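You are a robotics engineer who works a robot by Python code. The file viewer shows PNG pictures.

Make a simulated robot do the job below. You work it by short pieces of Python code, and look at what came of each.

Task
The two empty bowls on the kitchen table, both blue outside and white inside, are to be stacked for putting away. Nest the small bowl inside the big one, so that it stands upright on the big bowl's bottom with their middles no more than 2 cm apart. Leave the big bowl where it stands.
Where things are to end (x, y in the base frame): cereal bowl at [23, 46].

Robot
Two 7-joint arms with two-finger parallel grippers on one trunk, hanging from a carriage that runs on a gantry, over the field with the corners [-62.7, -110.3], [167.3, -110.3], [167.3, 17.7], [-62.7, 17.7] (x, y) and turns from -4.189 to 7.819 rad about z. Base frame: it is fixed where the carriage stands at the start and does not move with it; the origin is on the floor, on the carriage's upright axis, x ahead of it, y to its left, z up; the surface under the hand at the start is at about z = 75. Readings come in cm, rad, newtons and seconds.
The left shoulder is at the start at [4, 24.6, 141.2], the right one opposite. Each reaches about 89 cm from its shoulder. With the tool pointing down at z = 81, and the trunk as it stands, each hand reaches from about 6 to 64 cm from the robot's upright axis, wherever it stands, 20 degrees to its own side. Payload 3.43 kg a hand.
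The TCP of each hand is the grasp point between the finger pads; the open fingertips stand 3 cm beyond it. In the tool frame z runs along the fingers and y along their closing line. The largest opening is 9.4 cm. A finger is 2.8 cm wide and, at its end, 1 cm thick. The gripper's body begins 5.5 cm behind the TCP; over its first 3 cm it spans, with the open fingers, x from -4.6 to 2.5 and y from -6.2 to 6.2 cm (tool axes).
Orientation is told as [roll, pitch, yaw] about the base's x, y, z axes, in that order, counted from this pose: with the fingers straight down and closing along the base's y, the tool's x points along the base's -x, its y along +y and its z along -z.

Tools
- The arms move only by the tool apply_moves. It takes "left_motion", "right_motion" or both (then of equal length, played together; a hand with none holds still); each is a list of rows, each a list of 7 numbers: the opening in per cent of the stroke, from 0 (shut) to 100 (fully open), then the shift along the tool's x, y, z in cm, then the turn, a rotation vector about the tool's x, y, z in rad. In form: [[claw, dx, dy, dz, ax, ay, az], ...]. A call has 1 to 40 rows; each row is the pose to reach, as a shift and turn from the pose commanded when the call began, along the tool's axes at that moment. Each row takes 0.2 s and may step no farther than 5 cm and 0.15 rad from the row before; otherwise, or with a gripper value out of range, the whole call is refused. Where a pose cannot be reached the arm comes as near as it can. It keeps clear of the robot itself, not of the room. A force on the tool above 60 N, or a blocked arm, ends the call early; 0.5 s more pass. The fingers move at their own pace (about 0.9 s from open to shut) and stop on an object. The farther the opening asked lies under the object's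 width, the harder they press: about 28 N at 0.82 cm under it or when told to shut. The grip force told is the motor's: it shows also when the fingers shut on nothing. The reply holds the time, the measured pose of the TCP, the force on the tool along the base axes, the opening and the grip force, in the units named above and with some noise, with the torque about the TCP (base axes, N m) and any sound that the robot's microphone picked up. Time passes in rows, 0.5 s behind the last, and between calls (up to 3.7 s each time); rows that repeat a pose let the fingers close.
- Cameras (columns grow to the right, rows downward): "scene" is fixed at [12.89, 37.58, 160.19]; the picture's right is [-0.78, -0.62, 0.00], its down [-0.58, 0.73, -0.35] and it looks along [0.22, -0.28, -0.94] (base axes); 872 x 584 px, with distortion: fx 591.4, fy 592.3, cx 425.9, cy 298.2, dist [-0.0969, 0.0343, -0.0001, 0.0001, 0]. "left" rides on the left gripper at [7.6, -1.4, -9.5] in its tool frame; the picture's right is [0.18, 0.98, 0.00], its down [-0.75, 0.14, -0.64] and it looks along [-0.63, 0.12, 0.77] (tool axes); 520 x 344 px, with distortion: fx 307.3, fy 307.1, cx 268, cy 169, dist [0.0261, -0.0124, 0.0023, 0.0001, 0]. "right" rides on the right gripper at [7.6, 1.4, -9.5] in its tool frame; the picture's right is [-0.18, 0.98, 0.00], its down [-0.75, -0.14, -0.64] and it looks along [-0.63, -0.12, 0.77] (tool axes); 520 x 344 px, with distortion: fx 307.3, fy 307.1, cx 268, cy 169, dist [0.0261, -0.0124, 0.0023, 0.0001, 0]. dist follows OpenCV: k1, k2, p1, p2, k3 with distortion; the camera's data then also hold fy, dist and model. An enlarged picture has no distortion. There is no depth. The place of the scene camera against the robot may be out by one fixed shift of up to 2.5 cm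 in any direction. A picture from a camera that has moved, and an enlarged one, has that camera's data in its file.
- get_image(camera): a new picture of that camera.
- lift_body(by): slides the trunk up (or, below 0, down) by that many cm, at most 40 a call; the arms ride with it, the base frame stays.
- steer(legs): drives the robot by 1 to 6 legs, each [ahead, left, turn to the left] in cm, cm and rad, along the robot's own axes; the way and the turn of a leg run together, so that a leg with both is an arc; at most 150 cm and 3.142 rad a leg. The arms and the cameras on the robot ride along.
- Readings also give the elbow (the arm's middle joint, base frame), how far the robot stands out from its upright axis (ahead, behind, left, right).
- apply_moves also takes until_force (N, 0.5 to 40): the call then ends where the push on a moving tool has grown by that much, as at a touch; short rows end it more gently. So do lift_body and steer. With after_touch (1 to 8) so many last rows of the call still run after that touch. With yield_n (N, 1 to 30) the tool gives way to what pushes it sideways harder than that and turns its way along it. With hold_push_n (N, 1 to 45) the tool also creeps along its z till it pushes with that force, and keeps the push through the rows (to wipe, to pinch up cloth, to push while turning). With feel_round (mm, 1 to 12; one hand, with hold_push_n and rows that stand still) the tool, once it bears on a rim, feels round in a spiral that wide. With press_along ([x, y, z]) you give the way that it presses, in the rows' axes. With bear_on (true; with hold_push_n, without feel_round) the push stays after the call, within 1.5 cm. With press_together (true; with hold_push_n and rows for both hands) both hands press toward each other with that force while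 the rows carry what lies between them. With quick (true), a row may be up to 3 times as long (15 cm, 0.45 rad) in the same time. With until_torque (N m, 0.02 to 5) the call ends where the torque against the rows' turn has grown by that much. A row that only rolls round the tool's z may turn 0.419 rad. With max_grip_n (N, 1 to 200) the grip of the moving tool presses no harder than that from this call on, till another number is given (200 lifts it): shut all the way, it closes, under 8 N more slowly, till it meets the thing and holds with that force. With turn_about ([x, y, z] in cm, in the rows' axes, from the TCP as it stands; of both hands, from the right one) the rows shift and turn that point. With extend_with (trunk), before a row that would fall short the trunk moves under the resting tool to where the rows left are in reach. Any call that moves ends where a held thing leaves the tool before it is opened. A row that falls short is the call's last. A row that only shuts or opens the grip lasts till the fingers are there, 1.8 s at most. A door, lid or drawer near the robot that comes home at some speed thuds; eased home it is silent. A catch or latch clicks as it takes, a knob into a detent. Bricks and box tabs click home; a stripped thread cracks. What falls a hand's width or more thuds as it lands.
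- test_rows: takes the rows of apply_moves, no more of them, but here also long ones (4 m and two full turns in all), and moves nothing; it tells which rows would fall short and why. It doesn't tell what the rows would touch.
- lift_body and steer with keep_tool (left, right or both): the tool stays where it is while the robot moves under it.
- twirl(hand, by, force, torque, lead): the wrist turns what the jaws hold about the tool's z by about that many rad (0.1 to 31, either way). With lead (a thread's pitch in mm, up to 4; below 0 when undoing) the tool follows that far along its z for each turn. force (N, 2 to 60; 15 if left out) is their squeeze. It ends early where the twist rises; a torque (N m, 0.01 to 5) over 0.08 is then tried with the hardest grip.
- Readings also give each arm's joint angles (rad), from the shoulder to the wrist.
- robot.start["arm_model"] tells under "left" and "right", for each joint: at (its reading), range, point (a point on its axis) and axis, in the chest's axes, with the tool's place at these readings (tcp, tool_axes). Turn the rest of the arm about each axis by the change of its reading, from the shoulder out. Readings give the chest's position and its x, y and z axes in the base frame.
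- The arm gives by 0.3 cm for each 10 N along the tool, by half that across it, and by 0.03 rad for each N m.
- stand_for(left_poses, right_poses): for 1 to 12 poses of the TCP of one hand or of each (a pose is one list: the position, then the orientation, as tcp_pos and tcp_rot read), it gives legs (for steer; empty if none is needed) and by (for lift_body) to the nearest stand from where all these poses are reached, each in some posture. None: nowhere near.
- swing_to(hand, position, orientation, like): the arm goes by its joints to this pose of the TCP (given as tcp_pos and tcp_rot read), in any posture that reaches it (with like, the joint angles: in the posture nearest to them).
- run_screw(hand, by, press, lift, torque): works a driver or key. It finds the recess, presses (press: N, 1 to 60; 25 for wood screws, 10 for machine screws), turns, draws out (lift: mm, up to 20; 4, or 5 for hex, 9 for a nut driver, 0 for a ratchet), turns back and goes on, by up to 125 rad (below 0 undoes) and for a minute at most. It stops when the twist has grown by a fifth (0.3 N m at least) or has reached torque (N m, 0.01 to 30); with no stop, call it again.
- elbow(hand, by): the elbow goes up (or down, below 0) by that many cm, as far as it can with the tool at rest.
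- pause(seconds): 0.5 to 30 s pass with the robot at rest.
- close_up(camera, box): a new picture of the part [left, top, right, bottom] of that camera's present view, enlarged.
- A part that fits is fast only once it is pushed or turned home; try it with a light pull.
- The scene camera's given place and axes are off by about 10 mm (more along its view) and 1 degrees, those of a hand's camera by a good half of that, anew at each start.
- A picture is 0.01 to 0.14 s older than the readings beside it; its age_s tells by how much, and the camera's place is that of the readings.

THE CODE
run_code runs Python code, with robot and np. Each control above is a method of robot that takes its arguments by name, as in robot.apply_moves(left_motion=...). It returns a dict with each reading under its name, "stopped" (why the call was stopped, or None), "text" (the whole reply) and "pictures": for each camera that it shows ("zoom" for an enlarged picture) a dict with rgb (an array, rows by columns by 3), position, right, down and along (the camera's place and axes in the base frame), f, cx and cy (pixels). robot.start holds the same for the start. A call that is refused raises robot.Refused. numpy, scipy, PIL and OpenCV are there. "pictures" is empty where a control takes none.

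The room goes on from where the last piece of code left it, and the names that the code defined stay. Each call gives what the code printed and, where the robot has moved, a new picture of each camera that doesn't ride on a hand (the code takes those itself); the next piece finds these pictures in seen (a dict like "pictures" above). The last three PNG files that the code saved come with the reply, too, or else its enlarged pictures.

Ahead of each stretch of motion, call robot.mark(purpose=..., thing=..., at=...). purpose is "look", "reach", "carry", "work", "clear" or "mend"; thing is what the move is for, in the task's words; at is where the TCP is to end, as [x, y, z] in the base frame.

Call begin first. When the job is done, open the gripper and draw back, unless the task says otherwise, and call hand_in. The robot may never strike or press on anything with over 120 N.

Request:
begin()

```text
The code runs in /workdir/runs/start0.
t: 0.0
left_tcp_pos: [38.93, 44.1, 93.36]
left_tcp_rot: [-0.001, -0.001, -0.001]
left_contact_force: [0.0, 0.1, -0.5]
left_ft_torque: [0.04, 0.0, -0.01]
left_grip_width: 9.4
left_gripper_force: 0.1
left_joint angles: [0.031, 0.0, 0.532, 1.766, -0.073, -1.794, -0.461]
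left_elbow: [8.16, 26.31, 107.47]
right_tcp_pos: [51.47, 1.91, 101.45]
right_tcp_rot: [0.001, 0.002, -0.001]
right_contact_force: [-0.5, -0.1, 0.1]
right_ft_torque: [-0.04, -0.01, 0.02]
right_grip_width: 9.39
right_gripper_force: 0.0
right_joint angles: [0.443, -0.232, -0.466, 1.372, 0.023, -1.868, 0.496]
right_elbow: [20.55, -15.04, 112.92]
trunk travel left (down, up): [-64.5, 13.6]
robot x, y, heading: [0.19, -0.19, 0.001]
stands out: [56.6, 9.4, 50.2, 31.5]
chest position: [0.09, -0.06, 141.22]
chest axes: [[1.0, 0.0, 0.0], [0.0, 1.0, 0.0], [0.0, 0.0, 1.0]]
at 0 s; pictures: scene
```

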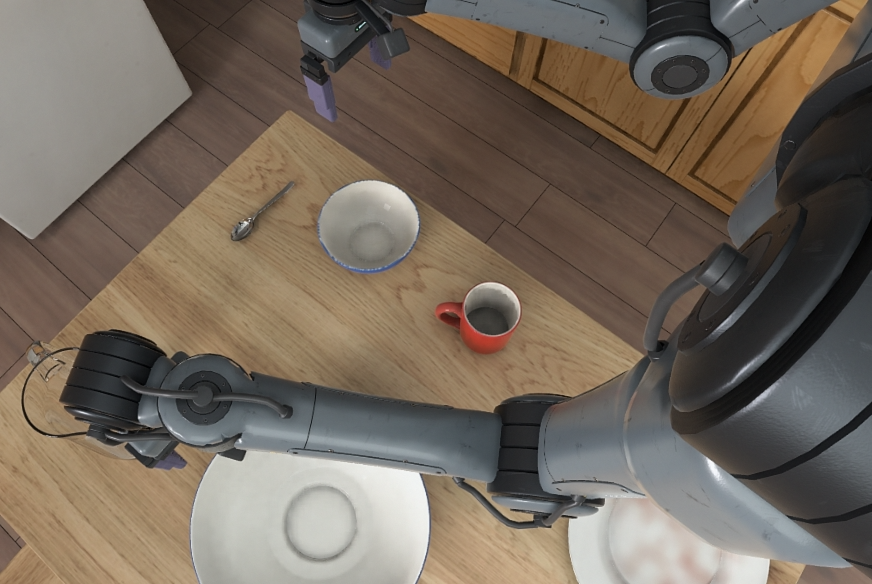

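```python
from PIL import Image
import cv2
print(robot.start.keys())
S=robot.get_image(camera="scene")['pictures']['scene']
L=robot.get_image(camera="left")['pictures']['left']
R=robot.get_image(camera="right")['pictures']['right']
for n,p in (('scene',S),('left',L),('right',R)):
    print(n,{k:v for k,v in p.items() if k!='rgb'})
    im=Image.fromarray(np.asarray(p['rgb'],dtype=np.uint8))
    im.resize((im.width*2,im.height*2),Image.LANCZOS).save(n+'0.png')
print(robot.start['arm_model'])
```

```text
dict_keys(['stopped', 'text', 't', 'left_tcp_pos', 'left_tcp_rot', 'left_contact_force', 'left_ft_torque', 'left_grip_width', 'left_gripper_force', 'left_joint angles', 'left_elbow', 'right_tcp_pos', 'right_tcp_rot', 'right_contact_force', 'right_ft_torque', 'right_grip_width', 'right_gripper_force', 'right_joint angles', 'right_elbow', 'trunk travel left (down, up)', 'robot x, y, heading', 'stands out', 'chest position', 'chest axes', 'pictures', 'arm_model'])
scene {'position': array([ 12.89,  37.58, 160.19]), 'right': array([-0.7838, -0.621 ,  0.    ]), 'down': array([-0.5815,  0.7339, -0.3509]), 'along': array([ 0.2179, -0.275 , -0.9364]), 'f': 591.4, 'cx': 425.9, 'cy': 298.2, 'fy': 592.3, 'dist': array([-0.0969,  0.0343, -0.0001,  0.0001,  0.    ]), 'model': 'radial', 'age_s': 0.091}
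left {'position': array([ 31.3 ,  42.72, 102.75]), 'right': array([-0.185 ,  0.9828,  0.0012]), 'down': array([0.7538, 0.1411, 0.6417]), 'along': array([ 0.6305,  0.1196, -0.767 ]), 'f': 307.3, 'cx': 268.0, 'cy': 169.0, 'fy': 307.1, 'dist': array([ 0.0261, -0.0124,  0.0023,  0.0001,  0.    ]), 'model': 'radial', 'age_s': 0.018}
right {'position': array([ 43.74,   3.22, 111.12]), 'right': array([ 1.845e-01,  9.828e-01, -6.000e-04]), 'down': array([ 0.7546, -0.1413,  0.6408]), 'along': array([ 0.6297, -0.1186, -0.7677]), 'f': 307.3, 'cx': 268.0, 'cy': 169.0, 'fy': 307.1, 'dist': array([ 0.0261, -0.0124,  0.0023,  0.0001,  0.    ]), 'model': 'radial', 'age_s': 0.051}
{'left': {'at': [0.03159, -0.00017, 0.53302, 1.76662, -0.07348, -1.79455, -0.46094], 'range': [[-1.15192, 2.96706], [-0.40143, 2.56563], [-2.56563, 2.56563], [0.03491, 2.51327], [-1.46608, 1.46608], [-2.00713, 2.00713], [-3.00197, 3.00197]], 'point': [[4.0, 17.32, 0.0], [4.0, 24.62, 0.0], [4.32, 24.62, -10.16], [7.76, 26.2, -33.78], [32.11, 40.62, -30.57], [38.94, 44.01, -28.83], [38.94, 44.01, -34.33]], 'axis': [[0.0, -1.0, 0.0], [0.9995, 0.0, 0.0317], [-0.0317, 0.0002, 0.9995], [0.5079, -0.8613, 0.0163], [-0.1986, -0.0987, 0.9751], [0.4449, -0.8956, 0.0], [0.0001, 0.0, 1.0]], 'slides': [False, False, False, False, False, False, False], 'tcp': [38.93, 44.01, -47.83], 'tool_axes': [[-1.0, -0.0002, 0.0001], [-0.0002, 1.0, 0.0], [-0.0001, 0.0, -1.0]]}, 'right': {'at': [0.44331, -0.23248, -0.46548, 1.37131, 0.02199, -1.8682, 0.4955], 'range': [[-1.15192, 2.96706], [-0.40143, 2.56563], [-2.56563, 2.56563], [0.03491, 2.51327], [-1.46608, 1.46608], [-2.00713, 2.00713], [-3.00197, 3.00197]], 'point': [[4.0, -17.32, 0.0], [4.0, -24.62, 0.0], [8.24, -22.28, -8.93], [20.53, -15.44, -28.29], [44.84, -1.6, -22.98], [51.41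, 1.96, -20.69], [51.41, 1.96, -26.19]], 'axis': [[0.0, -1.0, 0.0], [-0.9033, 0.0, -0.4289], [0.4174, 0.2305, -0.879], [0.4939, -0.8695, 0.0065], [0.2579, 0.1393, -0.9561], [0.4755, -0.8797, 0.0001], [0.0001, 0.0, -1.0]], 'slides': [False, False, False, False, False, False, False], 'tcp': [51.41, 1.96, -39.69], 'tool_axes': [[-1.0, 0.0, -0.0001], [0.0, 1.0, 0.0], [0.0001, 0.0, -1.0]]}}
at 0 s; pictures: scene0.png, left0.png, right0.png
```

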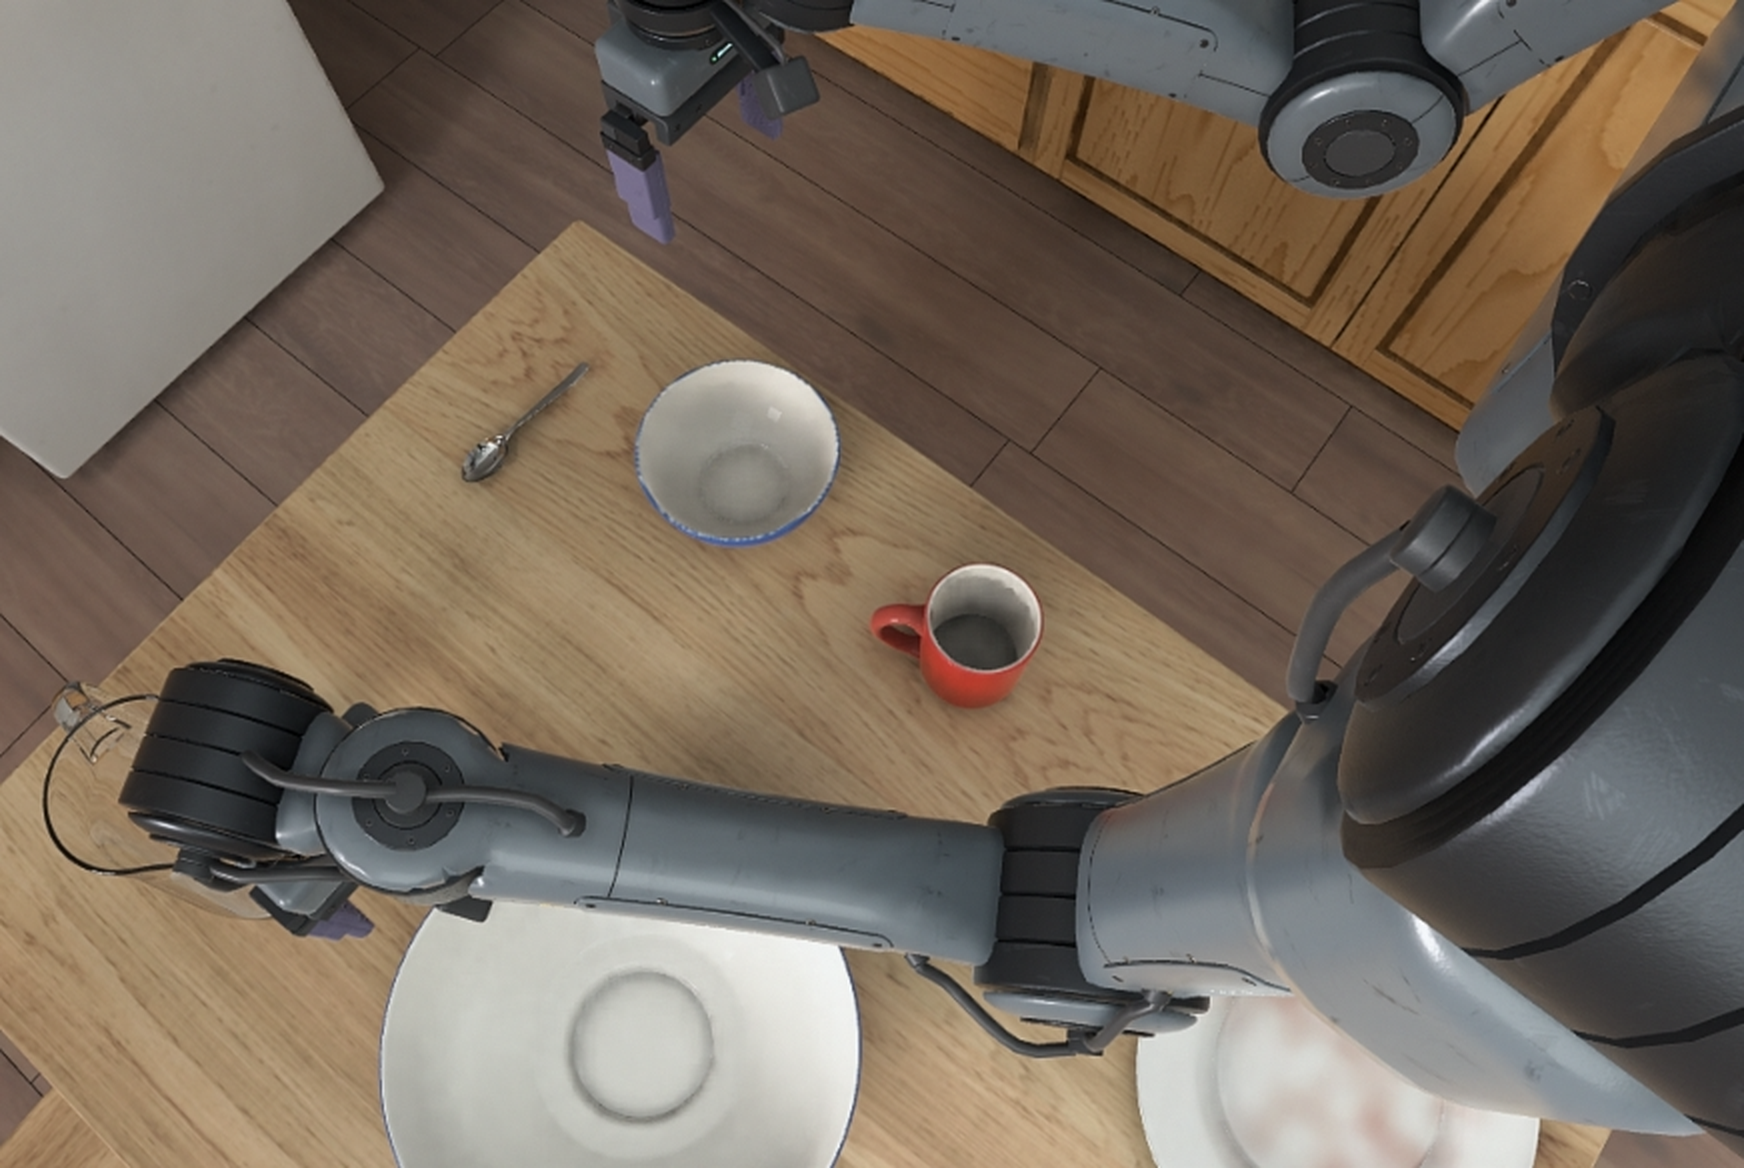

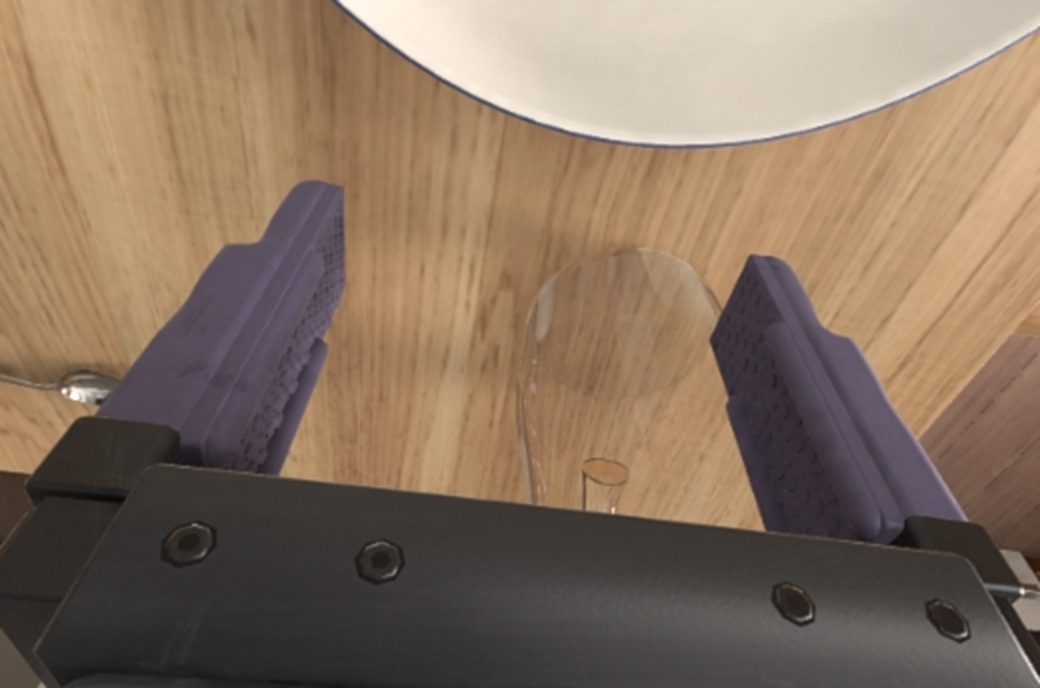

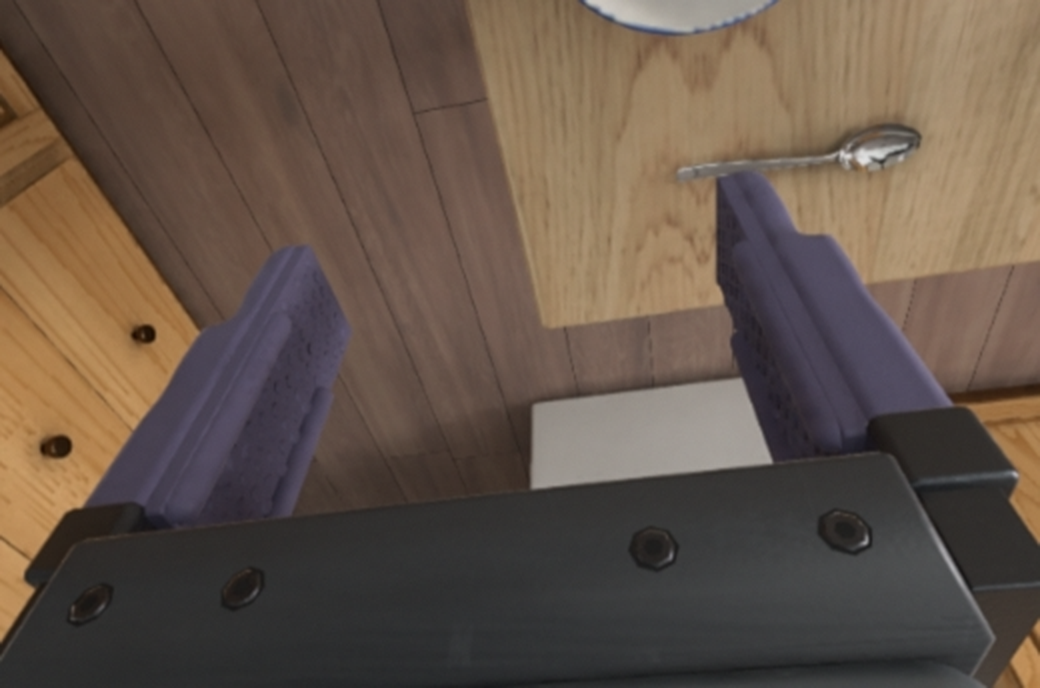

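```python
def Kof(p):
    return np.array([[p['f'],0,p['cx']],[0,p.get('fy',p['f']),p['cy']],[0,0,1.]])
def Rof(p):
    return np.array([p['right'],p['down'],p['along']],float)
def rays(p,uv):
    uv=np.asarray(uv,float).reshape(-1,1,2)
    d=p.get('dist',None)
    n=cv2.undistortPoints(uv,Kof(p),None if d is None else np.asarray(d,float)).reshape(-1,2)
    v=np.c_[n,np.ones(len(n))]@Rof(p)
    return v/np.linalg.norm(v,axis=1)[:,None]
def onz(p,uv,z):
    v=rays(p,uv);o=np.asarray(p['position'],float)
    return o+v*((z-o[2])/v[:,2])[:,None]
def proj(p,P):
    P=np.asarray(P,float).reshape(-1,3)
    c=(P-np.asarray(p['position']))@Rof(p).T
    d=p.get('dist',None)
    uv,_=cv2.projectPoints(c.reshape(-1,1,3),np.zeros(3),np.zeros(3),Kof(p),None if d is None else np.asarray(d,float))
    return uv.reshape(-1,2)
def tri(obs):
    A=np.zeros((3,3));b=np.zeros(3)
    for p,uv in obs:
        v=rays(p,[uv])[0];M=np.eye(3)-np.outer(v,v);A+=M;b+=M@np.asarray(p['position'])
    X=np.linalg.solve(A,b)
    return X,[np.linalg.norm(np.cross(X-p['position'],rays(p,[uv])[0])) for p,uv in obs]
np.set_printoptions(precision=2,suppress=True)
print('corner',tri([(S,(289,110.5)),(R,(272,164))]), onz(S,[(289,110.5)],75),onz(R,[(272,164)],75))
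print('spoon end',tri([(S,(292.5,182.5)),(R,(339,87.5))]),onz(S,[(292.5,182.5)],75.5),onz(R,[(339,87.5)],75.5))
print('spoon tip',tri([(S,(232.5,239.5)),(R,(460,69))]),onz(S,[(232.5,239.5)],76),onz(R,[(460,69)],76))
print('spoon neck',onz(S,[(253,219)],75.5),onz(R,[(420,78)],75.5),onz(L,[(29,193)],75.5))
def save(p,n,s=1):
    im=Image.fromarray(np.asarray(p['rgb'],dtype=np.uint8))
    if s!=1: im=im.resize((int(im.width*s),int(im.height*s)),Image.LANCZOS)
    im.save(n)
Z1=robot.close_up(camera='scene',box=[300,160,440,290])['pictures']['zoom']
Z2=robot.close_up(camera='scene',box=[170,400,450,584])['pictures']['zoom']
Z3=robot.close_up(camera='scene',box=[0,310,220,490])['pictures']['zoom']
for i,z in enumerate((Z1,Z2,Z3)):
    print(z['rgb'].shape,{k:v for k,v in z.items() if k!='rgb'});save(z,f'z{i}.png')
```

```text
corner (array([77.23, -2.4 , 69.63]), [np.float64(0.3535622820737494), np.float64(0.35356228207374457)]) [[73.82 -0.19 75.  ]] [[72.51 -1.58 75.  ]]
spoon end (array([63.95,  9.38, 72.32]), [np.float64(0.6070122160793558), np.float64(0.6070122160793667)]) [[62.77 10.4  75.5 ]] [[61.67  8.75 75.5 ]]
spoon tip (array([63.44, 23.87, 73.94]), [np.float64(0.5951350384777729), np.float64(0.5951350384777967)]) [[62.9  24.21 76.  ]] [[61.72 22.52 76.  ]]
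spoon neck [[63.18 19.41 75.5 ]] [[62.26 18.34 75.5 ]] [[62.75 19.02 75.5 ]]
(583, 872, 3) {'position': array([ 12.89,  37.58, 160.19]), 'right': array([-0.78, -0.62,  0.  ]), 'down': array([-0.58,  0.73, -0.35]), 'along': array([ 0.22, -0.28, -0.94]), 'f': 2630.8, 'cx': 687.2, 'cy': 619.7, 'age_s': 0.091}
(583, 872, 3) {'position': array([ 12.89,  37.58, 160.19]), 'right': array([-0.78, -0.62,  0.  ]), 'down': array([-0.58,  0.73, -0.35]), 'along': array([ 0.22, -0.28, -0.94]), 'f': 1774.5, 'cx': 797.7, 'cy': -305.9, 'age_s': 0.091}
(583, 872, 3) {'position': array([ 12.89,  37.58, 160.19]), 'right': array([-0.78, -0.62,  0.  ]), 'down': array([-0.58,  0.73, -0.35]), 'along': array([ 0.22, -0.28, -0.94]), 'f': 1817.1, 'cx': 1445.3, 'cy': -36.8, 'age_s': 0.091}
at 0 s; pictures: z0.png, z1.png, z2.png
```

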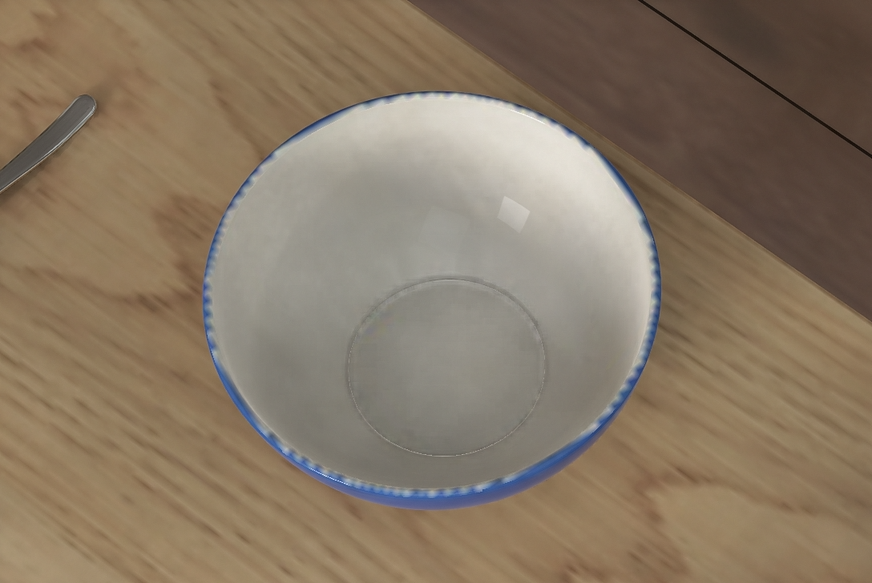

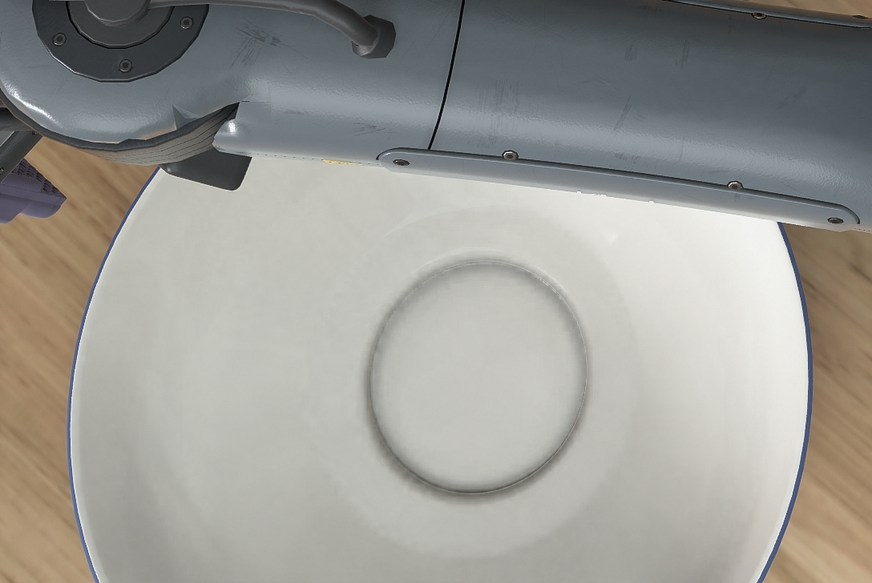

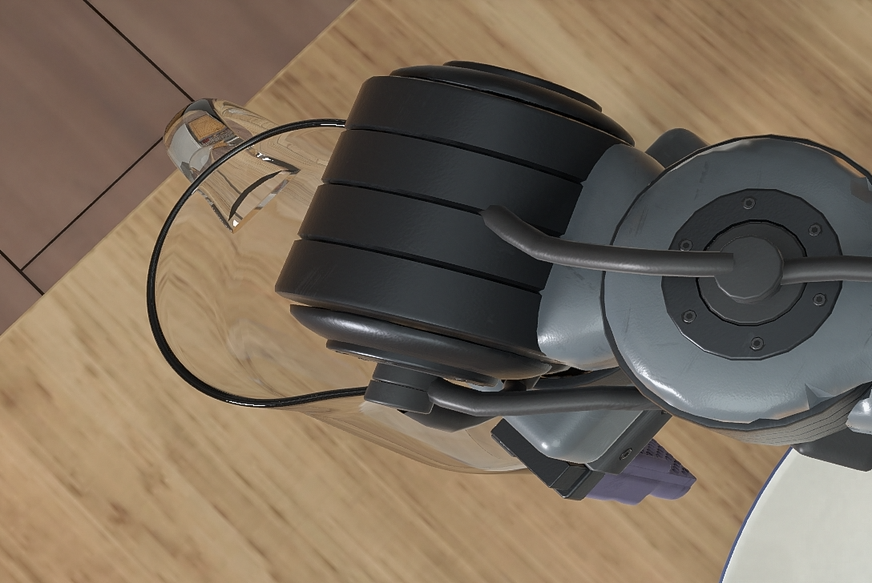

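```python
from scipy.optimize import least_squares
for z in (Z1,Z2,Z3):
    for k in ('right','down','along'): z[k]=S[k]
def blue(p,box=None,th=18):
    a=np.asarray(p['rgb']).astype(int)
    m=(a[...,2]-a[...,0]>th)&(a[...,2]-a[...,1]>th*0.5)
    if box is not None:
        mm=np.zeros_like(m);mm[box[1]:box[3],box[0]:box[2]]=True;m&=mm
    v,u=np.nonzero(m);return np.c_[u,v].astype(float)
def circ(P):
    f=lambda c:np.hypot(P[:,0]-c[0],P[:,1]-c[1])-c[2]
    A=np.c_[2*P[:,0],2*P[:,1],np.ones(len(P))];s=np.linalg.lstsq(A,P[:,0]**2+P[:,1]**2,rcond=None)[0]
    r=least_squares(f,[s[0],s[1],np.sqrt(s[2]+s[0]**2+s[1]**2)],loss='soft_l1',f_scale=0.1)
    return r.x,np.std(f(r.x))
sm_rim=np.array([(204,303),(210,250),(232,199),(275,150),(340,110),(430,91),(520,104),(590,143),(640,203),(661,285),(645,365),(610,420),(215,365),(250,422),(330,481),(430,498),(520,481)],float)
sm_bot=np.array([(347,368),(446,278),(546,368),(446,456),(375,305),(517,305),(376,431),(517,430)],float)
bg_rim=np.r_[blue(Z2,[60,200,140,583]),blue(Z2,[750,240,830,583])]
bg_bot=np.array([(370,378),(480,262),(588,375),(478,493),(402,296),(556,293),(402,461),(555,459)],float)
Lr=blue(L,[160,0,520,80],th=5);Rr=blue(R,[280,0,400,25],th=10)
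print(len(Lr),len(Rr))
for z in (80,81,82,83,84,85,86,87,88):
    print(z,'small S',circ(onz(Z1,sm_rim,z)),'R',circ(onz(R,Rr,z))[0],'big S',circ(onz(Z2,bg_rim,z)),'L',circ(onz(L,Lr,z)))
for z in (75,75.5,76,76.5,77):
    print(z,circ(onz(Z1,sm_bot,z)),circ(onz(Z2,bg_bot,z)))
jug_rim=np.array([(342,123),(280,129),(220,160),(175,210),(152,290),(165,350),(210,392),(260,403)],float)
jug_base=np.array([(263,170),(270,145),(295,128),(320,124),(345,133),(358,152),(345,188),(310,199),(280,193)],float)
print('jug base',circ(onz(L,jug_base,75.3)))
for z in (90,92,94,96,98,100): print(z,circ(onz(Z3,jug_rim,z)))
print('mug',onz(S,[(492,308)],84.5),onz(S,[(486,330)],75))
```

```text
1 141
80 small S (array([45.88,  9.96,  7.82]), np.float64(0.027402673655161386)) R [44.41  9.6   7.88] big S (array([24.26, 47.45, 15.55]), np.float64(0.04625582741728923)) L (array([18.47, 18.56, 26.18]), np.float64(0.0))
81 small S (array([45.47, 10.31,  7.72]), np.float64(0.027060904048937674)) R [44.39  9.4   7.63] big S (array([24.12, 47.33, 15.36]), np.float64(0.04567895381697715)) L (array([18.34, 18.68, 26.18]), np.float64(0.0))
82 small S (array([45.06, 10.65,  7.62]), np.float64(0.02671913721575515)) R [44.37  9.19  7.38] big S (array([23.98, 47.21, 15.17]), np.float64(0.045102081846956736)) L (array([18.22, 18.8 , 26.19]), np.float64(0.0))
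83 small S (array([44.64, 11.  ,  7.52]), np.float64(0.026377373065318507)) R [44.35  8.99  7.12] big S (array([23.84, 47.08, 14.97]), np.float64(0.04452521150893235)) L (array([18.1 , 18.93, 26.19]), np.float64(0.0))
84 small S (array([44.23, 11.34,  7.43]), np.float64(0.026035611512431896)) R [44.33  8.78  6.87] big S (array([23.7 , 46.96, 14.78]), np.float64(0.04394834280342188)) L (array([17.97, 19.05, 26.19]), np.float64(0.0))
85 small S (array([43.82, 11.69,  7.33]), np.float64(0.02569385246876679)) R [44.3   8.58  6.62] big S (array([23.56, 46.84, 14.59]), np.float64(0.04337147572974292)) L (array([17.85, 19.17, 26.2 ]), np.float64(0.0))
86 small S (array([43.41, 12.03,  7.23]), np.float64(0.025352095851590515)) R [44.28  8.37  6.36] big S (array([23.41, 46.71, 14.39]), np.float64(0.042794610286354895)) L (array([17.72, 19.29, 26.2 ]), np.float64(0.0))
87 small S (array([43.  , 12.37,  7.13]), np.float64(0.025010341577105685)) R [44.26  8.17  6.11] big S (array([23.27, 46.59, 14.2 ]), np.float64(0.04221774647038089)) L (array([17.6 , 19.42, 26.21]), np.float64(0.0))
88 small S (array([42.59, 12.72,  7.04]), np.float64(0.024668589563964803)) R [44.24  7.96  5.86] big S (array([23.13, 46.47, 14.  ]), np.float64(0.04164088427771621)) L (array([17.48, 19.54, 26.22]), np.float64(0.0))
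75 (array([45.52, 10.31,  3.56]), np.float64(0.042899092128015126)) (array([23.67, 46.97,  4.87]), np.float64(0.07966253239758993))
75.5 (array([45.33, 10.47,  3.54]), np.float64(0.04264660035286352)) (array([23.61, 46.92,  4.84]), np.float64(0.07919347949429316))
76 (array([45.14, 10.63,  3.51]), np.float64(0.04239412508389663)) (array([23.54, 46.86,  4.81]), np.float64(0.07872444471053984))
76.5 (array([44.95, 10.79,  3.49]), np.float64(0.04214166617988484)) (array([23.48, 46.81,  4.78]), np.float64(0.07825542824810523))
77 (array([44.76, 10.95,  3.47]), np.float64(0.041889223482440736)) (array([23.42, 46.75,  4.75]), np.float64(0.0777864302882149))
jug base (array([52.48, 51.75,  5.55]), np.float64(0.07963330526960428))
90 (array([56.63, 54.32,  5.5 ]), np.float64(0.0275474880210889))
92 (array([55.38, 53.85,  5.35]), np.float64(0.026759794827303878))
94 (array([54.14, 53.37,  5.19]), np.float64(0.025972443863018405))
96 (array([52.89, 52.89,  5.03]), np.float64(0.025185414124539517))
98 (array([51.64, 52.42,  4.87]), np.float64(0.02439868481610788))
100 (array([50.4 , 51.94,  4.72]), np.float64(0.023612235421734434))
mug [[22.57 10.88 84.5 ]] [[22.42 10.94 75.  ]]
at 0 s; pictures: none, as the robot has not moved
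```

```python
ZL=robot.close_up(camera='left',box=[160,0,520,110])['pictures']['zoom']
ZR=robot.close_up(camera='right',box=[270,0,410,60])['pictures']['zoom']
for k in ('right','down','along'): ZL[k]=L[k];ZR[k]=R[k]
save(ZL,'zl.png');save(ZR,'zr.png')
a=np.asarray(L['rgb']).astype(float)
pts=[]
for u in range(180,515,6):
    g=a[0:85,u,0]
    v=int(np.argmin(g)); pts.append((u,v))
Lr=np.array(pts,float);print(Lr.T)
for z in (82,83,84,85,86,87,88):
    print(z,'big S',circ(onz(Z2,bg_rim,z))[0],'L',circ(onz(L,Lr,z)))
```

```text
[[180. 186. 192. 198. 204. 210. 216. 222. 228. 234. 240. 246. 252. 258.
  264. 270. 276. 282. 288. 294. 300. 306. 312. 318. 324. 330. 336. 342.
  348. 354. 360. 366. 372. 378. 384. 390. 396. 402. 408. 414. 420. 426.
  432. 438. 444. 450. 456. 462. 468. 474. 480. 486. 492. 498. 504. 510.]
 [ 11.  16.  21.  25.  29.  33.  37.  41.  44.  47.  50.  53.  55.  58.
   60.  62.  64.  66.  67.  69.  70.  71.  71.  72.  73.  73.  73.  73.
   73.  73.  72.  72.  71.  70.  69.  68.  67.  66.  64.  62.  61.  59.
   57.  55.  52.  50.  47.  45.  42.  39.  36.  33.  30.  26.  23.  19.]]
82 big S [23.98 47.21 15.17] L (array([23.13, 46.4 , 16.  ]), np.float64(0.018047660830513724))
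83 big S [23.84 47.08 14.97] L (array([23.52, 46.23, 15.23]), np.float64(0.01717788717066475))
84 big S [23.7  46.96 14.78] L (array([23.92, 46.05, 14.46]), np.float64(0.01630811507041855))
85 big S [23.56 46.84 14.59] L (array([24.31, 45.87, 13.68]), np.float64(0.015438344322658405))
86 big S [23.41 46.71 14.39] L (array([24.7 , 45.69, 12.91]), np.float64(0.014568574737207208))
87 big S [23.27 46.59 14.2 ] L (array([25.1 , 45.52, 12.14]), np.float64(0.013698806140662559))
88 big S [23.13 46.47 14.  ] L (array([25.49, 45.34, 11.37]), np.float64(0.012829038376119553))
at 0 s; pictures: zl.png, zr.png
```

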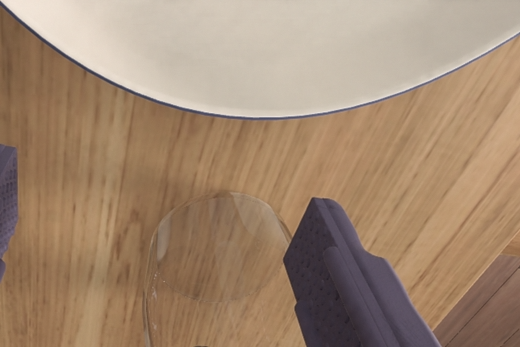

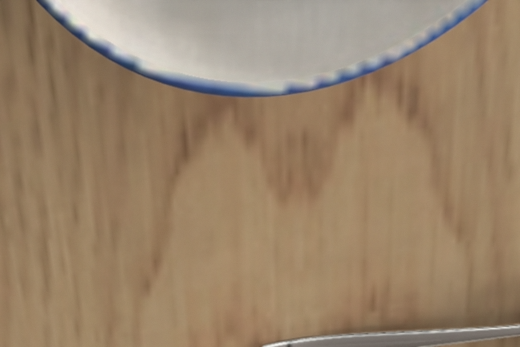

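```python
from scipy.spatial.transform import Rotation as Rot, Slerp
R0=np.diag([-1.,1,-1])
def Rtool(rpy): return Rot.from_euler('xyz',rpy).as_matrix()@R0
cmd={'p':np.array([38.97,44.05,93.37]),'R':Rtool([0,0,0]),'g':100.}
def mkrows(poses):
    rows=[]
    for g,p,Rm in poses:
        d=cmd['R'].T@(np.asarray(p)-cmd['p']);rv=Rot.from_matrix(cmd['R'].T@Rm).as_rotvec()
        rows.append([float(g),*map(float,d),*map(float,rv)])
    return rows
def bez(ctrl,s):
    c=[np.asarray(x,float) for x in ctrl]
    while len(c)>1: c=[(1-s)*a+s*b for a,b in zip(c[:-1],c[1:])]
    return c[0]
def path(ctrl,Rend,g,n):
    ctrl=[cmd['p']]+list(ctrl)
    ss=np.linspace(0,1,400);P=np.array([bez(ctrl,s) for s in ss]);l=np.r_[0,np.cumsum(np.linalg.norm(np.diff(P,axis=0),axis=1))]
    sl=Slerp([0,1],Rot.from_matrix([cmd['R'],Rend]));out=[]
    for i in range(1,n+1):
        t=i/n;e=t*t*(3-2*t)
        s=np.interp(e*l[-1],l,ss) if l[-1]>1e-6 else e
        out.append((cmd['g']+(g-cmd['g'])*e,bez(ctrl,s),sl(e).as_matrix()))
    return out
def go(poses,**k):
    r=robot.apply_moves(left_motion=mkrows(poses),**k)
    if r['stopped'] is None:
        cmd['g'],cmd['p'],cmd['R']=poses[-1][0],np.array(poses[-1][1]),poses[-1][2]
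    else:
        cmd['p']=np.array(r['left_tcp_pos']);cmd['R']=Rtool(r['left_tcp_rot'])
    print(r['text']);return r
Rg=Rtool([-0.3,0,0]);G=np.array([44.6,17.1,81.6]);PRE=G-8.5*Rg[:,2]
P1=path([PRE+[0,3,4]],Rg,55,11)
print(PRE)
print(robot.test_rows(left_motion=mkrows(P1+[(55,G,Rg),(0,G+[0,2,12],Rg),(0,[23.3,53.6,94],Rg),(0,[23.3,53.6,82.3],Rg),(30,[23.3,57,96],Rg)]))['text'])
```

```text
[44.6  19.61 89.72]
left hand would fall short: row 7, 8, 9, 10, 11, 12, 13, 14, 16 (row 7: the arm would meet the robot's body; short by 2.7 cm and 0.035 rad; another posture of the arm reaches the last pose; with extend_with the robot looks for a place from which the rows are in reach)
at 0 s; pictures: scene
```

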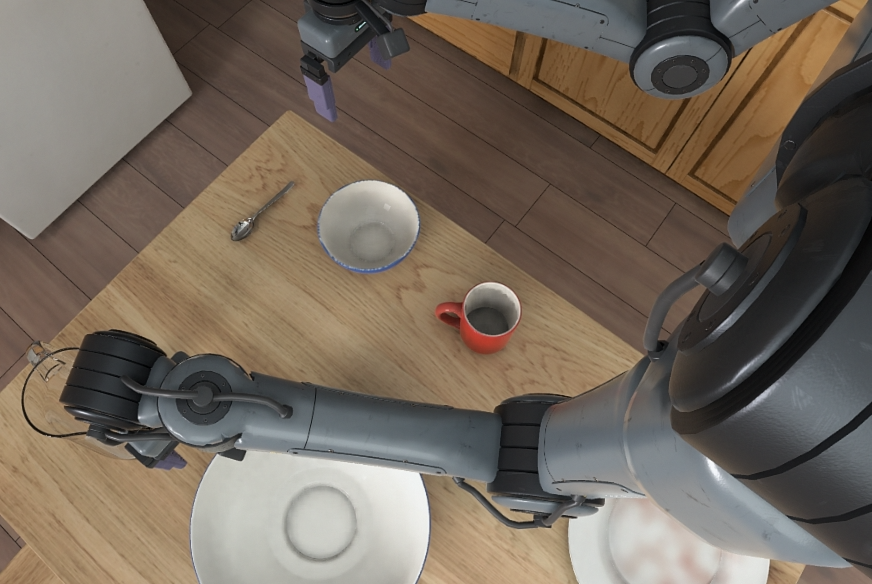

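```python
C=np.array([44.6,9.7,81.6]);B=np.array([23.3,46.2,82.3])
def grasp(yaw,tilt=0.3,c=C):
    Rg=Rtool([-tilt,0,yaw]);u=np.array([-np.sin(yaw),np.cos(yaw),0])*np.sign(tilt)
    return c+7.4*u,Rg
for yaw,tilt in ((-0.6,.3),(-0.3,.3),(0.3,.3),(0.6,.3),(0.8,.3),(1.0,.3),(1.2,.3),(1.5,.3),(-1.57,-.3),(-1.2,-.3),(-0.8,-.3)):
    G,Rg=grasp(yaw,tilt);PRE=G-8.5*Rg[:,2];D,_=grasp(yaw,tilt,B)
    P1=path([PRE+[0,3,4]],Rg,55,11)
    print(yaw,tilt,G,robot.test_rows(left_motion=mkrows(P1+[(55,G,Rg),(0,G+[0,2,12],Rg),(0,D+[0,0,11],Rg),(0,D,Rg),(30,D-14*Rg[:,2],Rg)]))['text'])
```

```text
-0.6 0.3 [48.78 15.81 81.6 ] every row is in reach
-0.3 0.3 [46.79 16.77 81.6 ] left hand would fall short: row 12, 13, 14, 16 (row 12: the arm would meet the robot's body; short by 5.5 cm and 0.0 rad; another posture of the arm reaches the last pose; with extend_with the robot looks for a place from which the rows are in reach)
0.3 0.3 [42.41 16.77 81.6 ] left hand would fall short: row 5, 6, 7, 8, 9, 10, 11, 12, 13, 14, 15, 16 (row 5: the arm would meet the robot's body; short by 2.8 cm and 0.052 rad; another posture of the arm reaches the last pose; with extend_with the robot looks for a place from which the rows are in reach)
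0.6 0.3 [40.42 15.81 81.6 ] left hand would fall short: row 4, 5, 6, 7, 8, 9, 10, 11, 12, 13, 14, 16 (row 4: the arm would meet the robot's body; short by 0.9 cm and 0.017 rad; another posture of the arm reaches the last pose; with extend_with the robot looks for a place from which the rows are in reach)
0.8 0.3 [39.29 14.86 81.6 ] left hand would fall short: row 4, 5, 6, 7, 8, 9, 10, 11, 12, 13, 14, 16 (row 4: the arm would meet the robot's body; short by 2.8 cm and 0.105 rad; another posture of the arm reaches the last pose; with extend_with the robot looks for a place from which the rows are in reach)
1.0 0.3 [38.37 13.7  81.6 ] left hand would fall short: row 4, 5, 6, 7, 8, 9, 10, 11, 12, 13, 14, 16 (row 4: the arm would meet the robot's body; short by 2.8 cm and 0.105 rad; another posture of the arm reaches the last pose; with extend_with the robot looks for a place from which the rows are in reach)
1.2 0.3 [37.7  12.38 81.6 ] left hand would fall short: row 4, 5, 6, 7, 8, 9, 10, 11, 12, 14, 15, 16 (row 4: the arm would meet the robot's body; short by 3.3 cm and 0.14 rad; another posture of the arm reaches the last pose; with extend_with the robot looks for a place from which the rows are in reach)
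1.5 0.3 [37.22 10.22 81.6 ] left hand would fall short: row 3, 4, 5, 6, 7, 8, 9, 10, 11, 12, 14 (row 3: the arm would meet the robot's body; short by 1.0 cm and 0.052 rad; another posture of the arm reaches the last pose; with extend_with the robot looks for a place from which the rows are in reach)
-1.57 -0.3 [37.2   9.69 81.6 ] every row is in reach
-1.2 -0.3 [37.7   7.02 81.6 ] every row is in reach
-0.8 -0.3 [39.29  4.54 81.6 ] every row is in reach
at 0 s; pictures: scene
```

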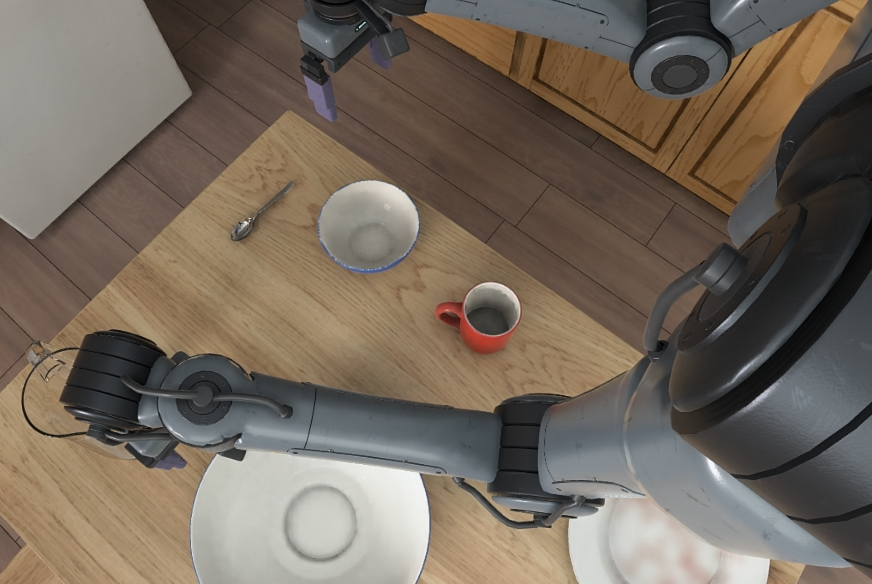

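```python
YAW=-0.75
G,Rg=grasp(YAW);PRE=G-8.5*Rg[:,2];D,_=grasp(YAW,0.3,B)
P1=path([np.array([41,33,94.5]),PRE+[0,3,4]],Rg,55,12)
t=robot.test_rows(left_motion=mkrows(P1+[(55,G,Rg),(0,G+[0,2,12],Rg),(0,D+[0,0,11],Rg),(0,D,Rg),(30,D-14*Rg[:,2],Rg)]))['text'];print(t,PRE)
if t.startswith('every row'):
    robot.mark(purpose='reach',thing='small bowl',at=[float(x) for x in G])
    r=go(P1)
    print(r['pictures'].keys())
    L1=robot.get_image(camera='left')['pictures']['left'];save(L1,'l1.png',2)
```

```text
every row is in reach [51.36 16.95 89.72]
t: 2.9
left_tcp_pos: [51.49, 20.0, 93.68]
left_tcp_rot: [-0.3, -0.001, -0.747]
left_contact_force: [-0.3, 0.0, 0.2]
left_ft_torque: [-0.01, -0.01, -0.01]
left_grip_width: 5.17
left_gripper_force: 0.1
left_joint angles: [0.379, -0.157, 0.195, 1.326, -0.063, -1.904, -0.789]
left_elbow: [19.16, 20.05, 110.88]
right_tcp_pos: [51.47, 1.91, 101.44]
right_tcp_rot: [0.001, 0.002, -0.001]
right_contact_force: [0.2, -0.3, 0.0]
right_ft_torque: [0.01, 0.0, -0.02]
right_grip_width: 9.39
right_gripper_force: 0.0
right_joint angles: [0.443, -0.232, -0.466, 1.372, 0.023, -1.868, 0.496]
right_elbow: [20.55, -15.04, 112.92]
left joints allow a turn about the tool's z of: [2.967, -0.175]
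trunk travel left (down, up): [-64.5, 13.6]
robot x, y, heading: [0.19, -0.19, 0.001]
stands out: [60.0, 9.4, 31.2, 31.5]
chest position: [0.09, -0.06, 141.24]
chest axes: [[1.0, 0.0, 0.0], [0.0, 1.0, 0.0], [0.0, 0.0, 1.0]]
dict_keys([])
at 3 s; pictures: scene, l1.png
```

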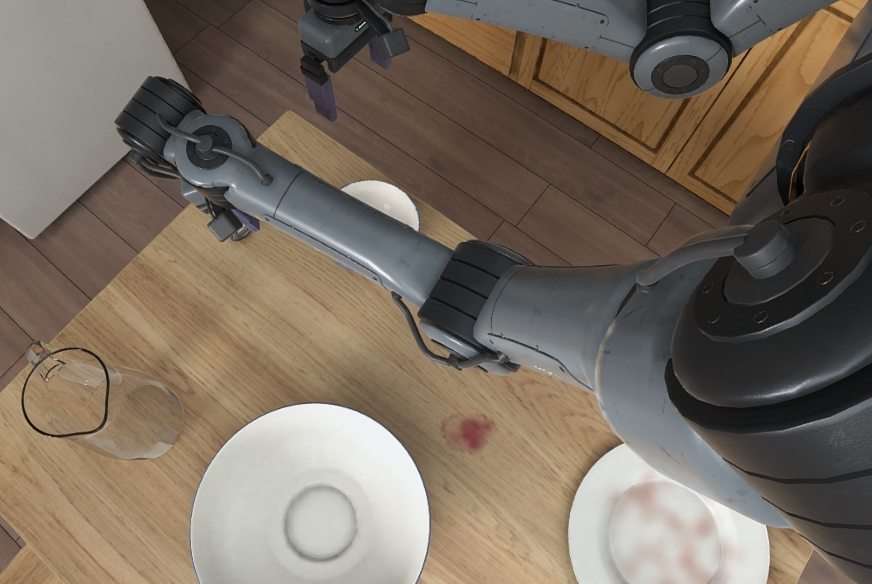

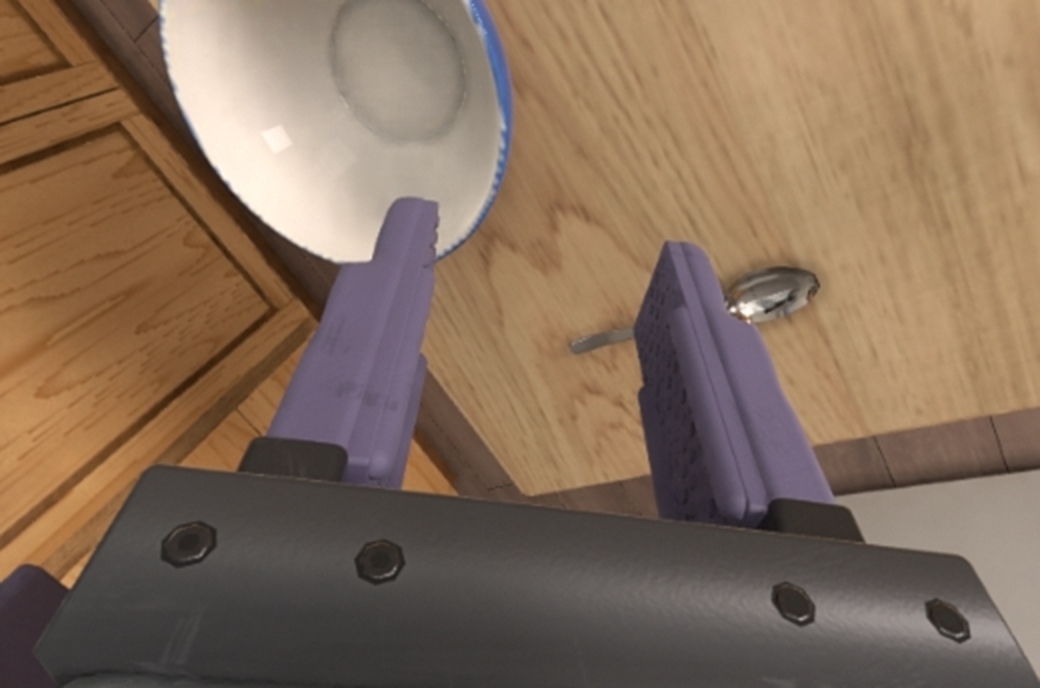

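```python
S1=seen['scene']
rimL=np.array([(160,20),(163,65),(172,100),(190,140),(226,188),(262,226),(290,245),(325,261),(445,254),(470,233),(490,200),(502,160),(506,120),(500,80),(488,35),(474,5)],float)/2-0.25
botL=np.array([(331,50),(340,90),(365,125),(415,142),(450,128),(465,85),(458,45),(436,8),(342,8)],float)/2-0.25
for z in (80,81,81.5,82,82.5,83):
    print(z,'S',circ(onz(Z1,sm_rim,z))[0],'L1',circ(onz(L1,rimL,z)),'R',circ(onz(R,Rr,z))[0])
for z in (75,75.5,76,76.5): print(z,circ(onz(Z1,sm_bot,z))[0],circ(onz(L1,botL,z)))
print('spoon end',tri([(L1,(285.5,173.5)),(R,(339,87.5))]),tri([(L1,(285.5,173.5)),(S,(292.5,182.5))]))
print('spoon tip',tri([(L1,(409.5,141.5)),(R,(460,69))]),tri([(L1,(409.5,141.5)),(S,(232.5,239.5))]))
print('corner',tri([(L1,(263,248)),(R,(272,164))]))
Z4=robot.close_up(camera='scene',box=[170,390,450,584])['pictures']['zoom']
for k in ('right','down','along'): Z4[k]=S[k]
b4=blue(Z4)
for z in (82,83,84): print(z,circ(onz(Z4,b4,z)))
ZL1=robot.close_up(camera='left',box=[60,0,290,150])['pictures']['zoom']
save(ZL1,'zl1.png',2);save(Z4,'z4.png')
```

```text
80 S [45.88  9.96  7.82] L1 (array([44.81,  8.4 ,  8.04]), np.float64(0.08711106575815743)) R [44.41  9.6   7.88]
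81 S [45.47 10.31  7.72] L1 (array([44.9 ,  9.17,  7.69]), np.float64(0.08320260625228221)) R [44.39  9.4   7.63]
81.5 S [45.26 10.48  7.67] L1 (array([44.95,  9.56,  7.52]), np.float64(0.08125361814097329)) R [44.38  9.3   7.5 ]
82 S [45.06 10.65  7.62] L1 (array([44.99,  9.95,  7.34]), np.float64(0.07930815650242846)) R [44.37  9.19  7.38]
82.5 S [44.85 10.82  7.57] L1 (array([45.04, 10.33,  7.17]), np.float64(0.07736624378801901)) R [44.36  9.09  7.25]
83 S [44.64 11.    7.52] L1 (array([45.09, 10.72,  7.  ]), np.float64(0.07542790136851323)) R [44.35  8.99  7.12]
75 [45.52 10.31  3.56] (array([44.93,  9.3 ,  3.53]), np.float64(0.04760486571516478))
75.5 [45.33 10.47  3.54] (array([44.97,  9.6 ,  3.46]), np.float64(0.04675635713110948))
76 [45.14 10.63  3.51] (array([45. ,  9.9,  3.4]), np.float64(0.045908076348059906))
76.5 [44.95 10.79  3.49] (array([45.04, 10.2 ,  3.34]), np.float64(0.04506001204874248))
spoon end (array([62.45,  8.95, 74.36]), [np.float64(0.18027729431755743), np.float64(0.18027729431755424)]) (array([60.4 , 11.61, 79.02]), [np.float64(0.2601180937694517), np.float64(0.26011809376944073)])
spoon tip (array([62.43, 22.98, 75.38]), [np.float64(0.3531315353559761), np.float64(0.35313153535598174)]) (array([75.69, 20.53, 53.75]), [np.float64(0.4070807658425194), np.float64(0.4070807658425021)])
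corner (array([73.68, -1.7 , 74.  ]), [np.float64(0.28886355665453733), np.float64(0.28886355665451113)])
82 (array([23.95, 47.25, 15.16]), np.float64(0.04167101699938743))
83 (array([23.81, 47.13, 14.97]), np.float64(0.041137957868043015))
84 (array([23.67, 47.  , 14.77]), np.float64(0.04060490330225244))
at 3 s; pictures: zl1.png, z4.png
```

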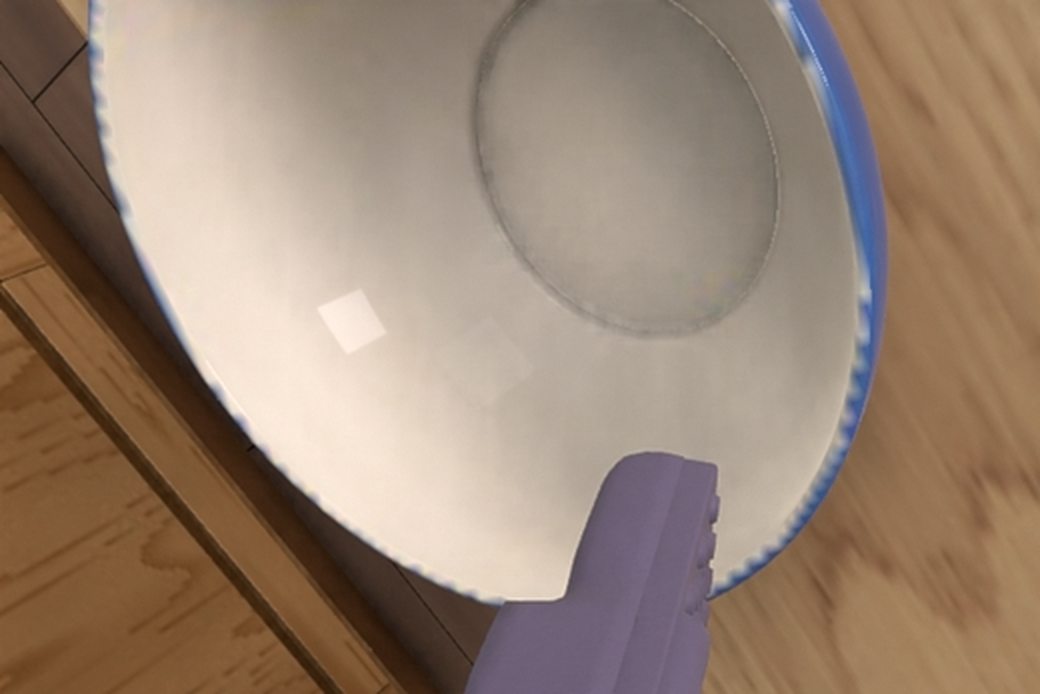

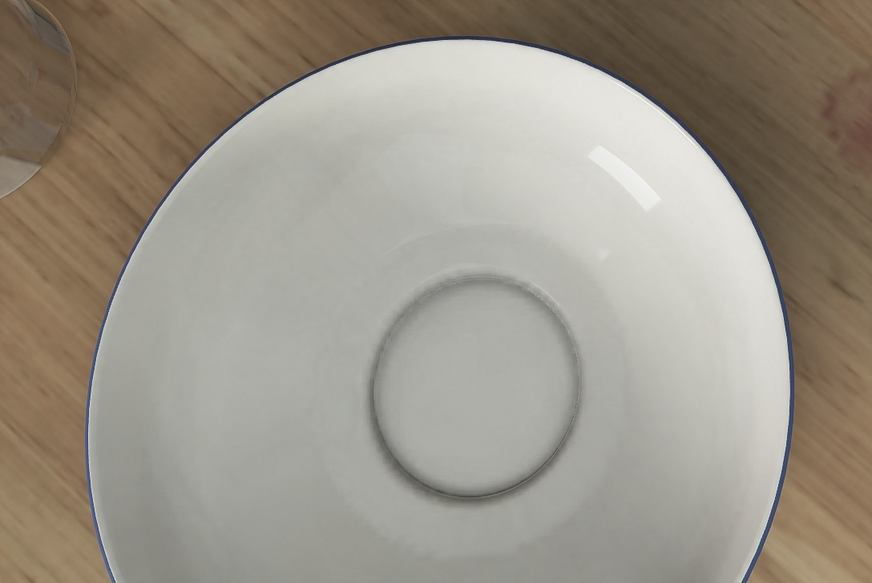

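```python
C=np.array([44.85,9.35,81.3])
G,Rg=grasp(YAW,0.3,C);u=np.array([-np.sin(YAW),np.cos(YAW),0]);G=G+0.08*u
P2=path([G-8*Rg[:,2],G-4*Rg[:,2],G],Rg,40,9)
robot.mark(purpose='reach',thing='small bowl',at=[float(x) for x in G])
r=go(P2+[(0,G,Rg)])
L2=robot.get_image(camera='left')['pictures']['left'];save(L2,'l2.png',2)
```

```text
t: 6.0
left_tcp_pos: [50.08, 14.66, 81.33]
left_tcp_rot: [-0.302, -0.001, -0.753]
left_contact_force: [-1.8, 0.1, 0.7]
left_ft_torque: [-0.08, -0.05, -0.05]
left_grip_width: 1.16
left_gripper_force: 27.8
left_joint angles: [0.389, -0.168, 0.141, 0.944, -0.056, -1.531, -0.744]
left_elbow: [19.43, 19.61, 111.23]
right_tcp_pos: [51.46, 1.91, 101.44]
right_tcp_rot: [0.001, 0.002, -0.001]
right_contact_force: [-0.4, -0.5, 0.1]
right_ft_torque: [0.02, 0.01, 0.0]
right_grip_width: 9.39
right_gripper_force: 0.2
right_joint angles: [0.443, -0.232, -0.466, 1.37, 0.023, -1.868, 0.496]
right_elbow: [20.55, -15.04, 112.92]
left joints allow a turn about the tool's z of: [4.887, -2.094]
trunk travel left (down, up): [-64.5, 13.6]
robot x, y, heading: [0.19, -0.19, 0.001]
stands out: [58.4, 9.4, 31.2, 31.5]
chest position: [0.08, -0.06, 141.24]
chest axes: [[1.0, 0.0, -0.0001], [0.0, 1.0, 0.0], [0.0001, 0.0, 1.0]]
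at 6 s; pictures: scene, l2.png
```

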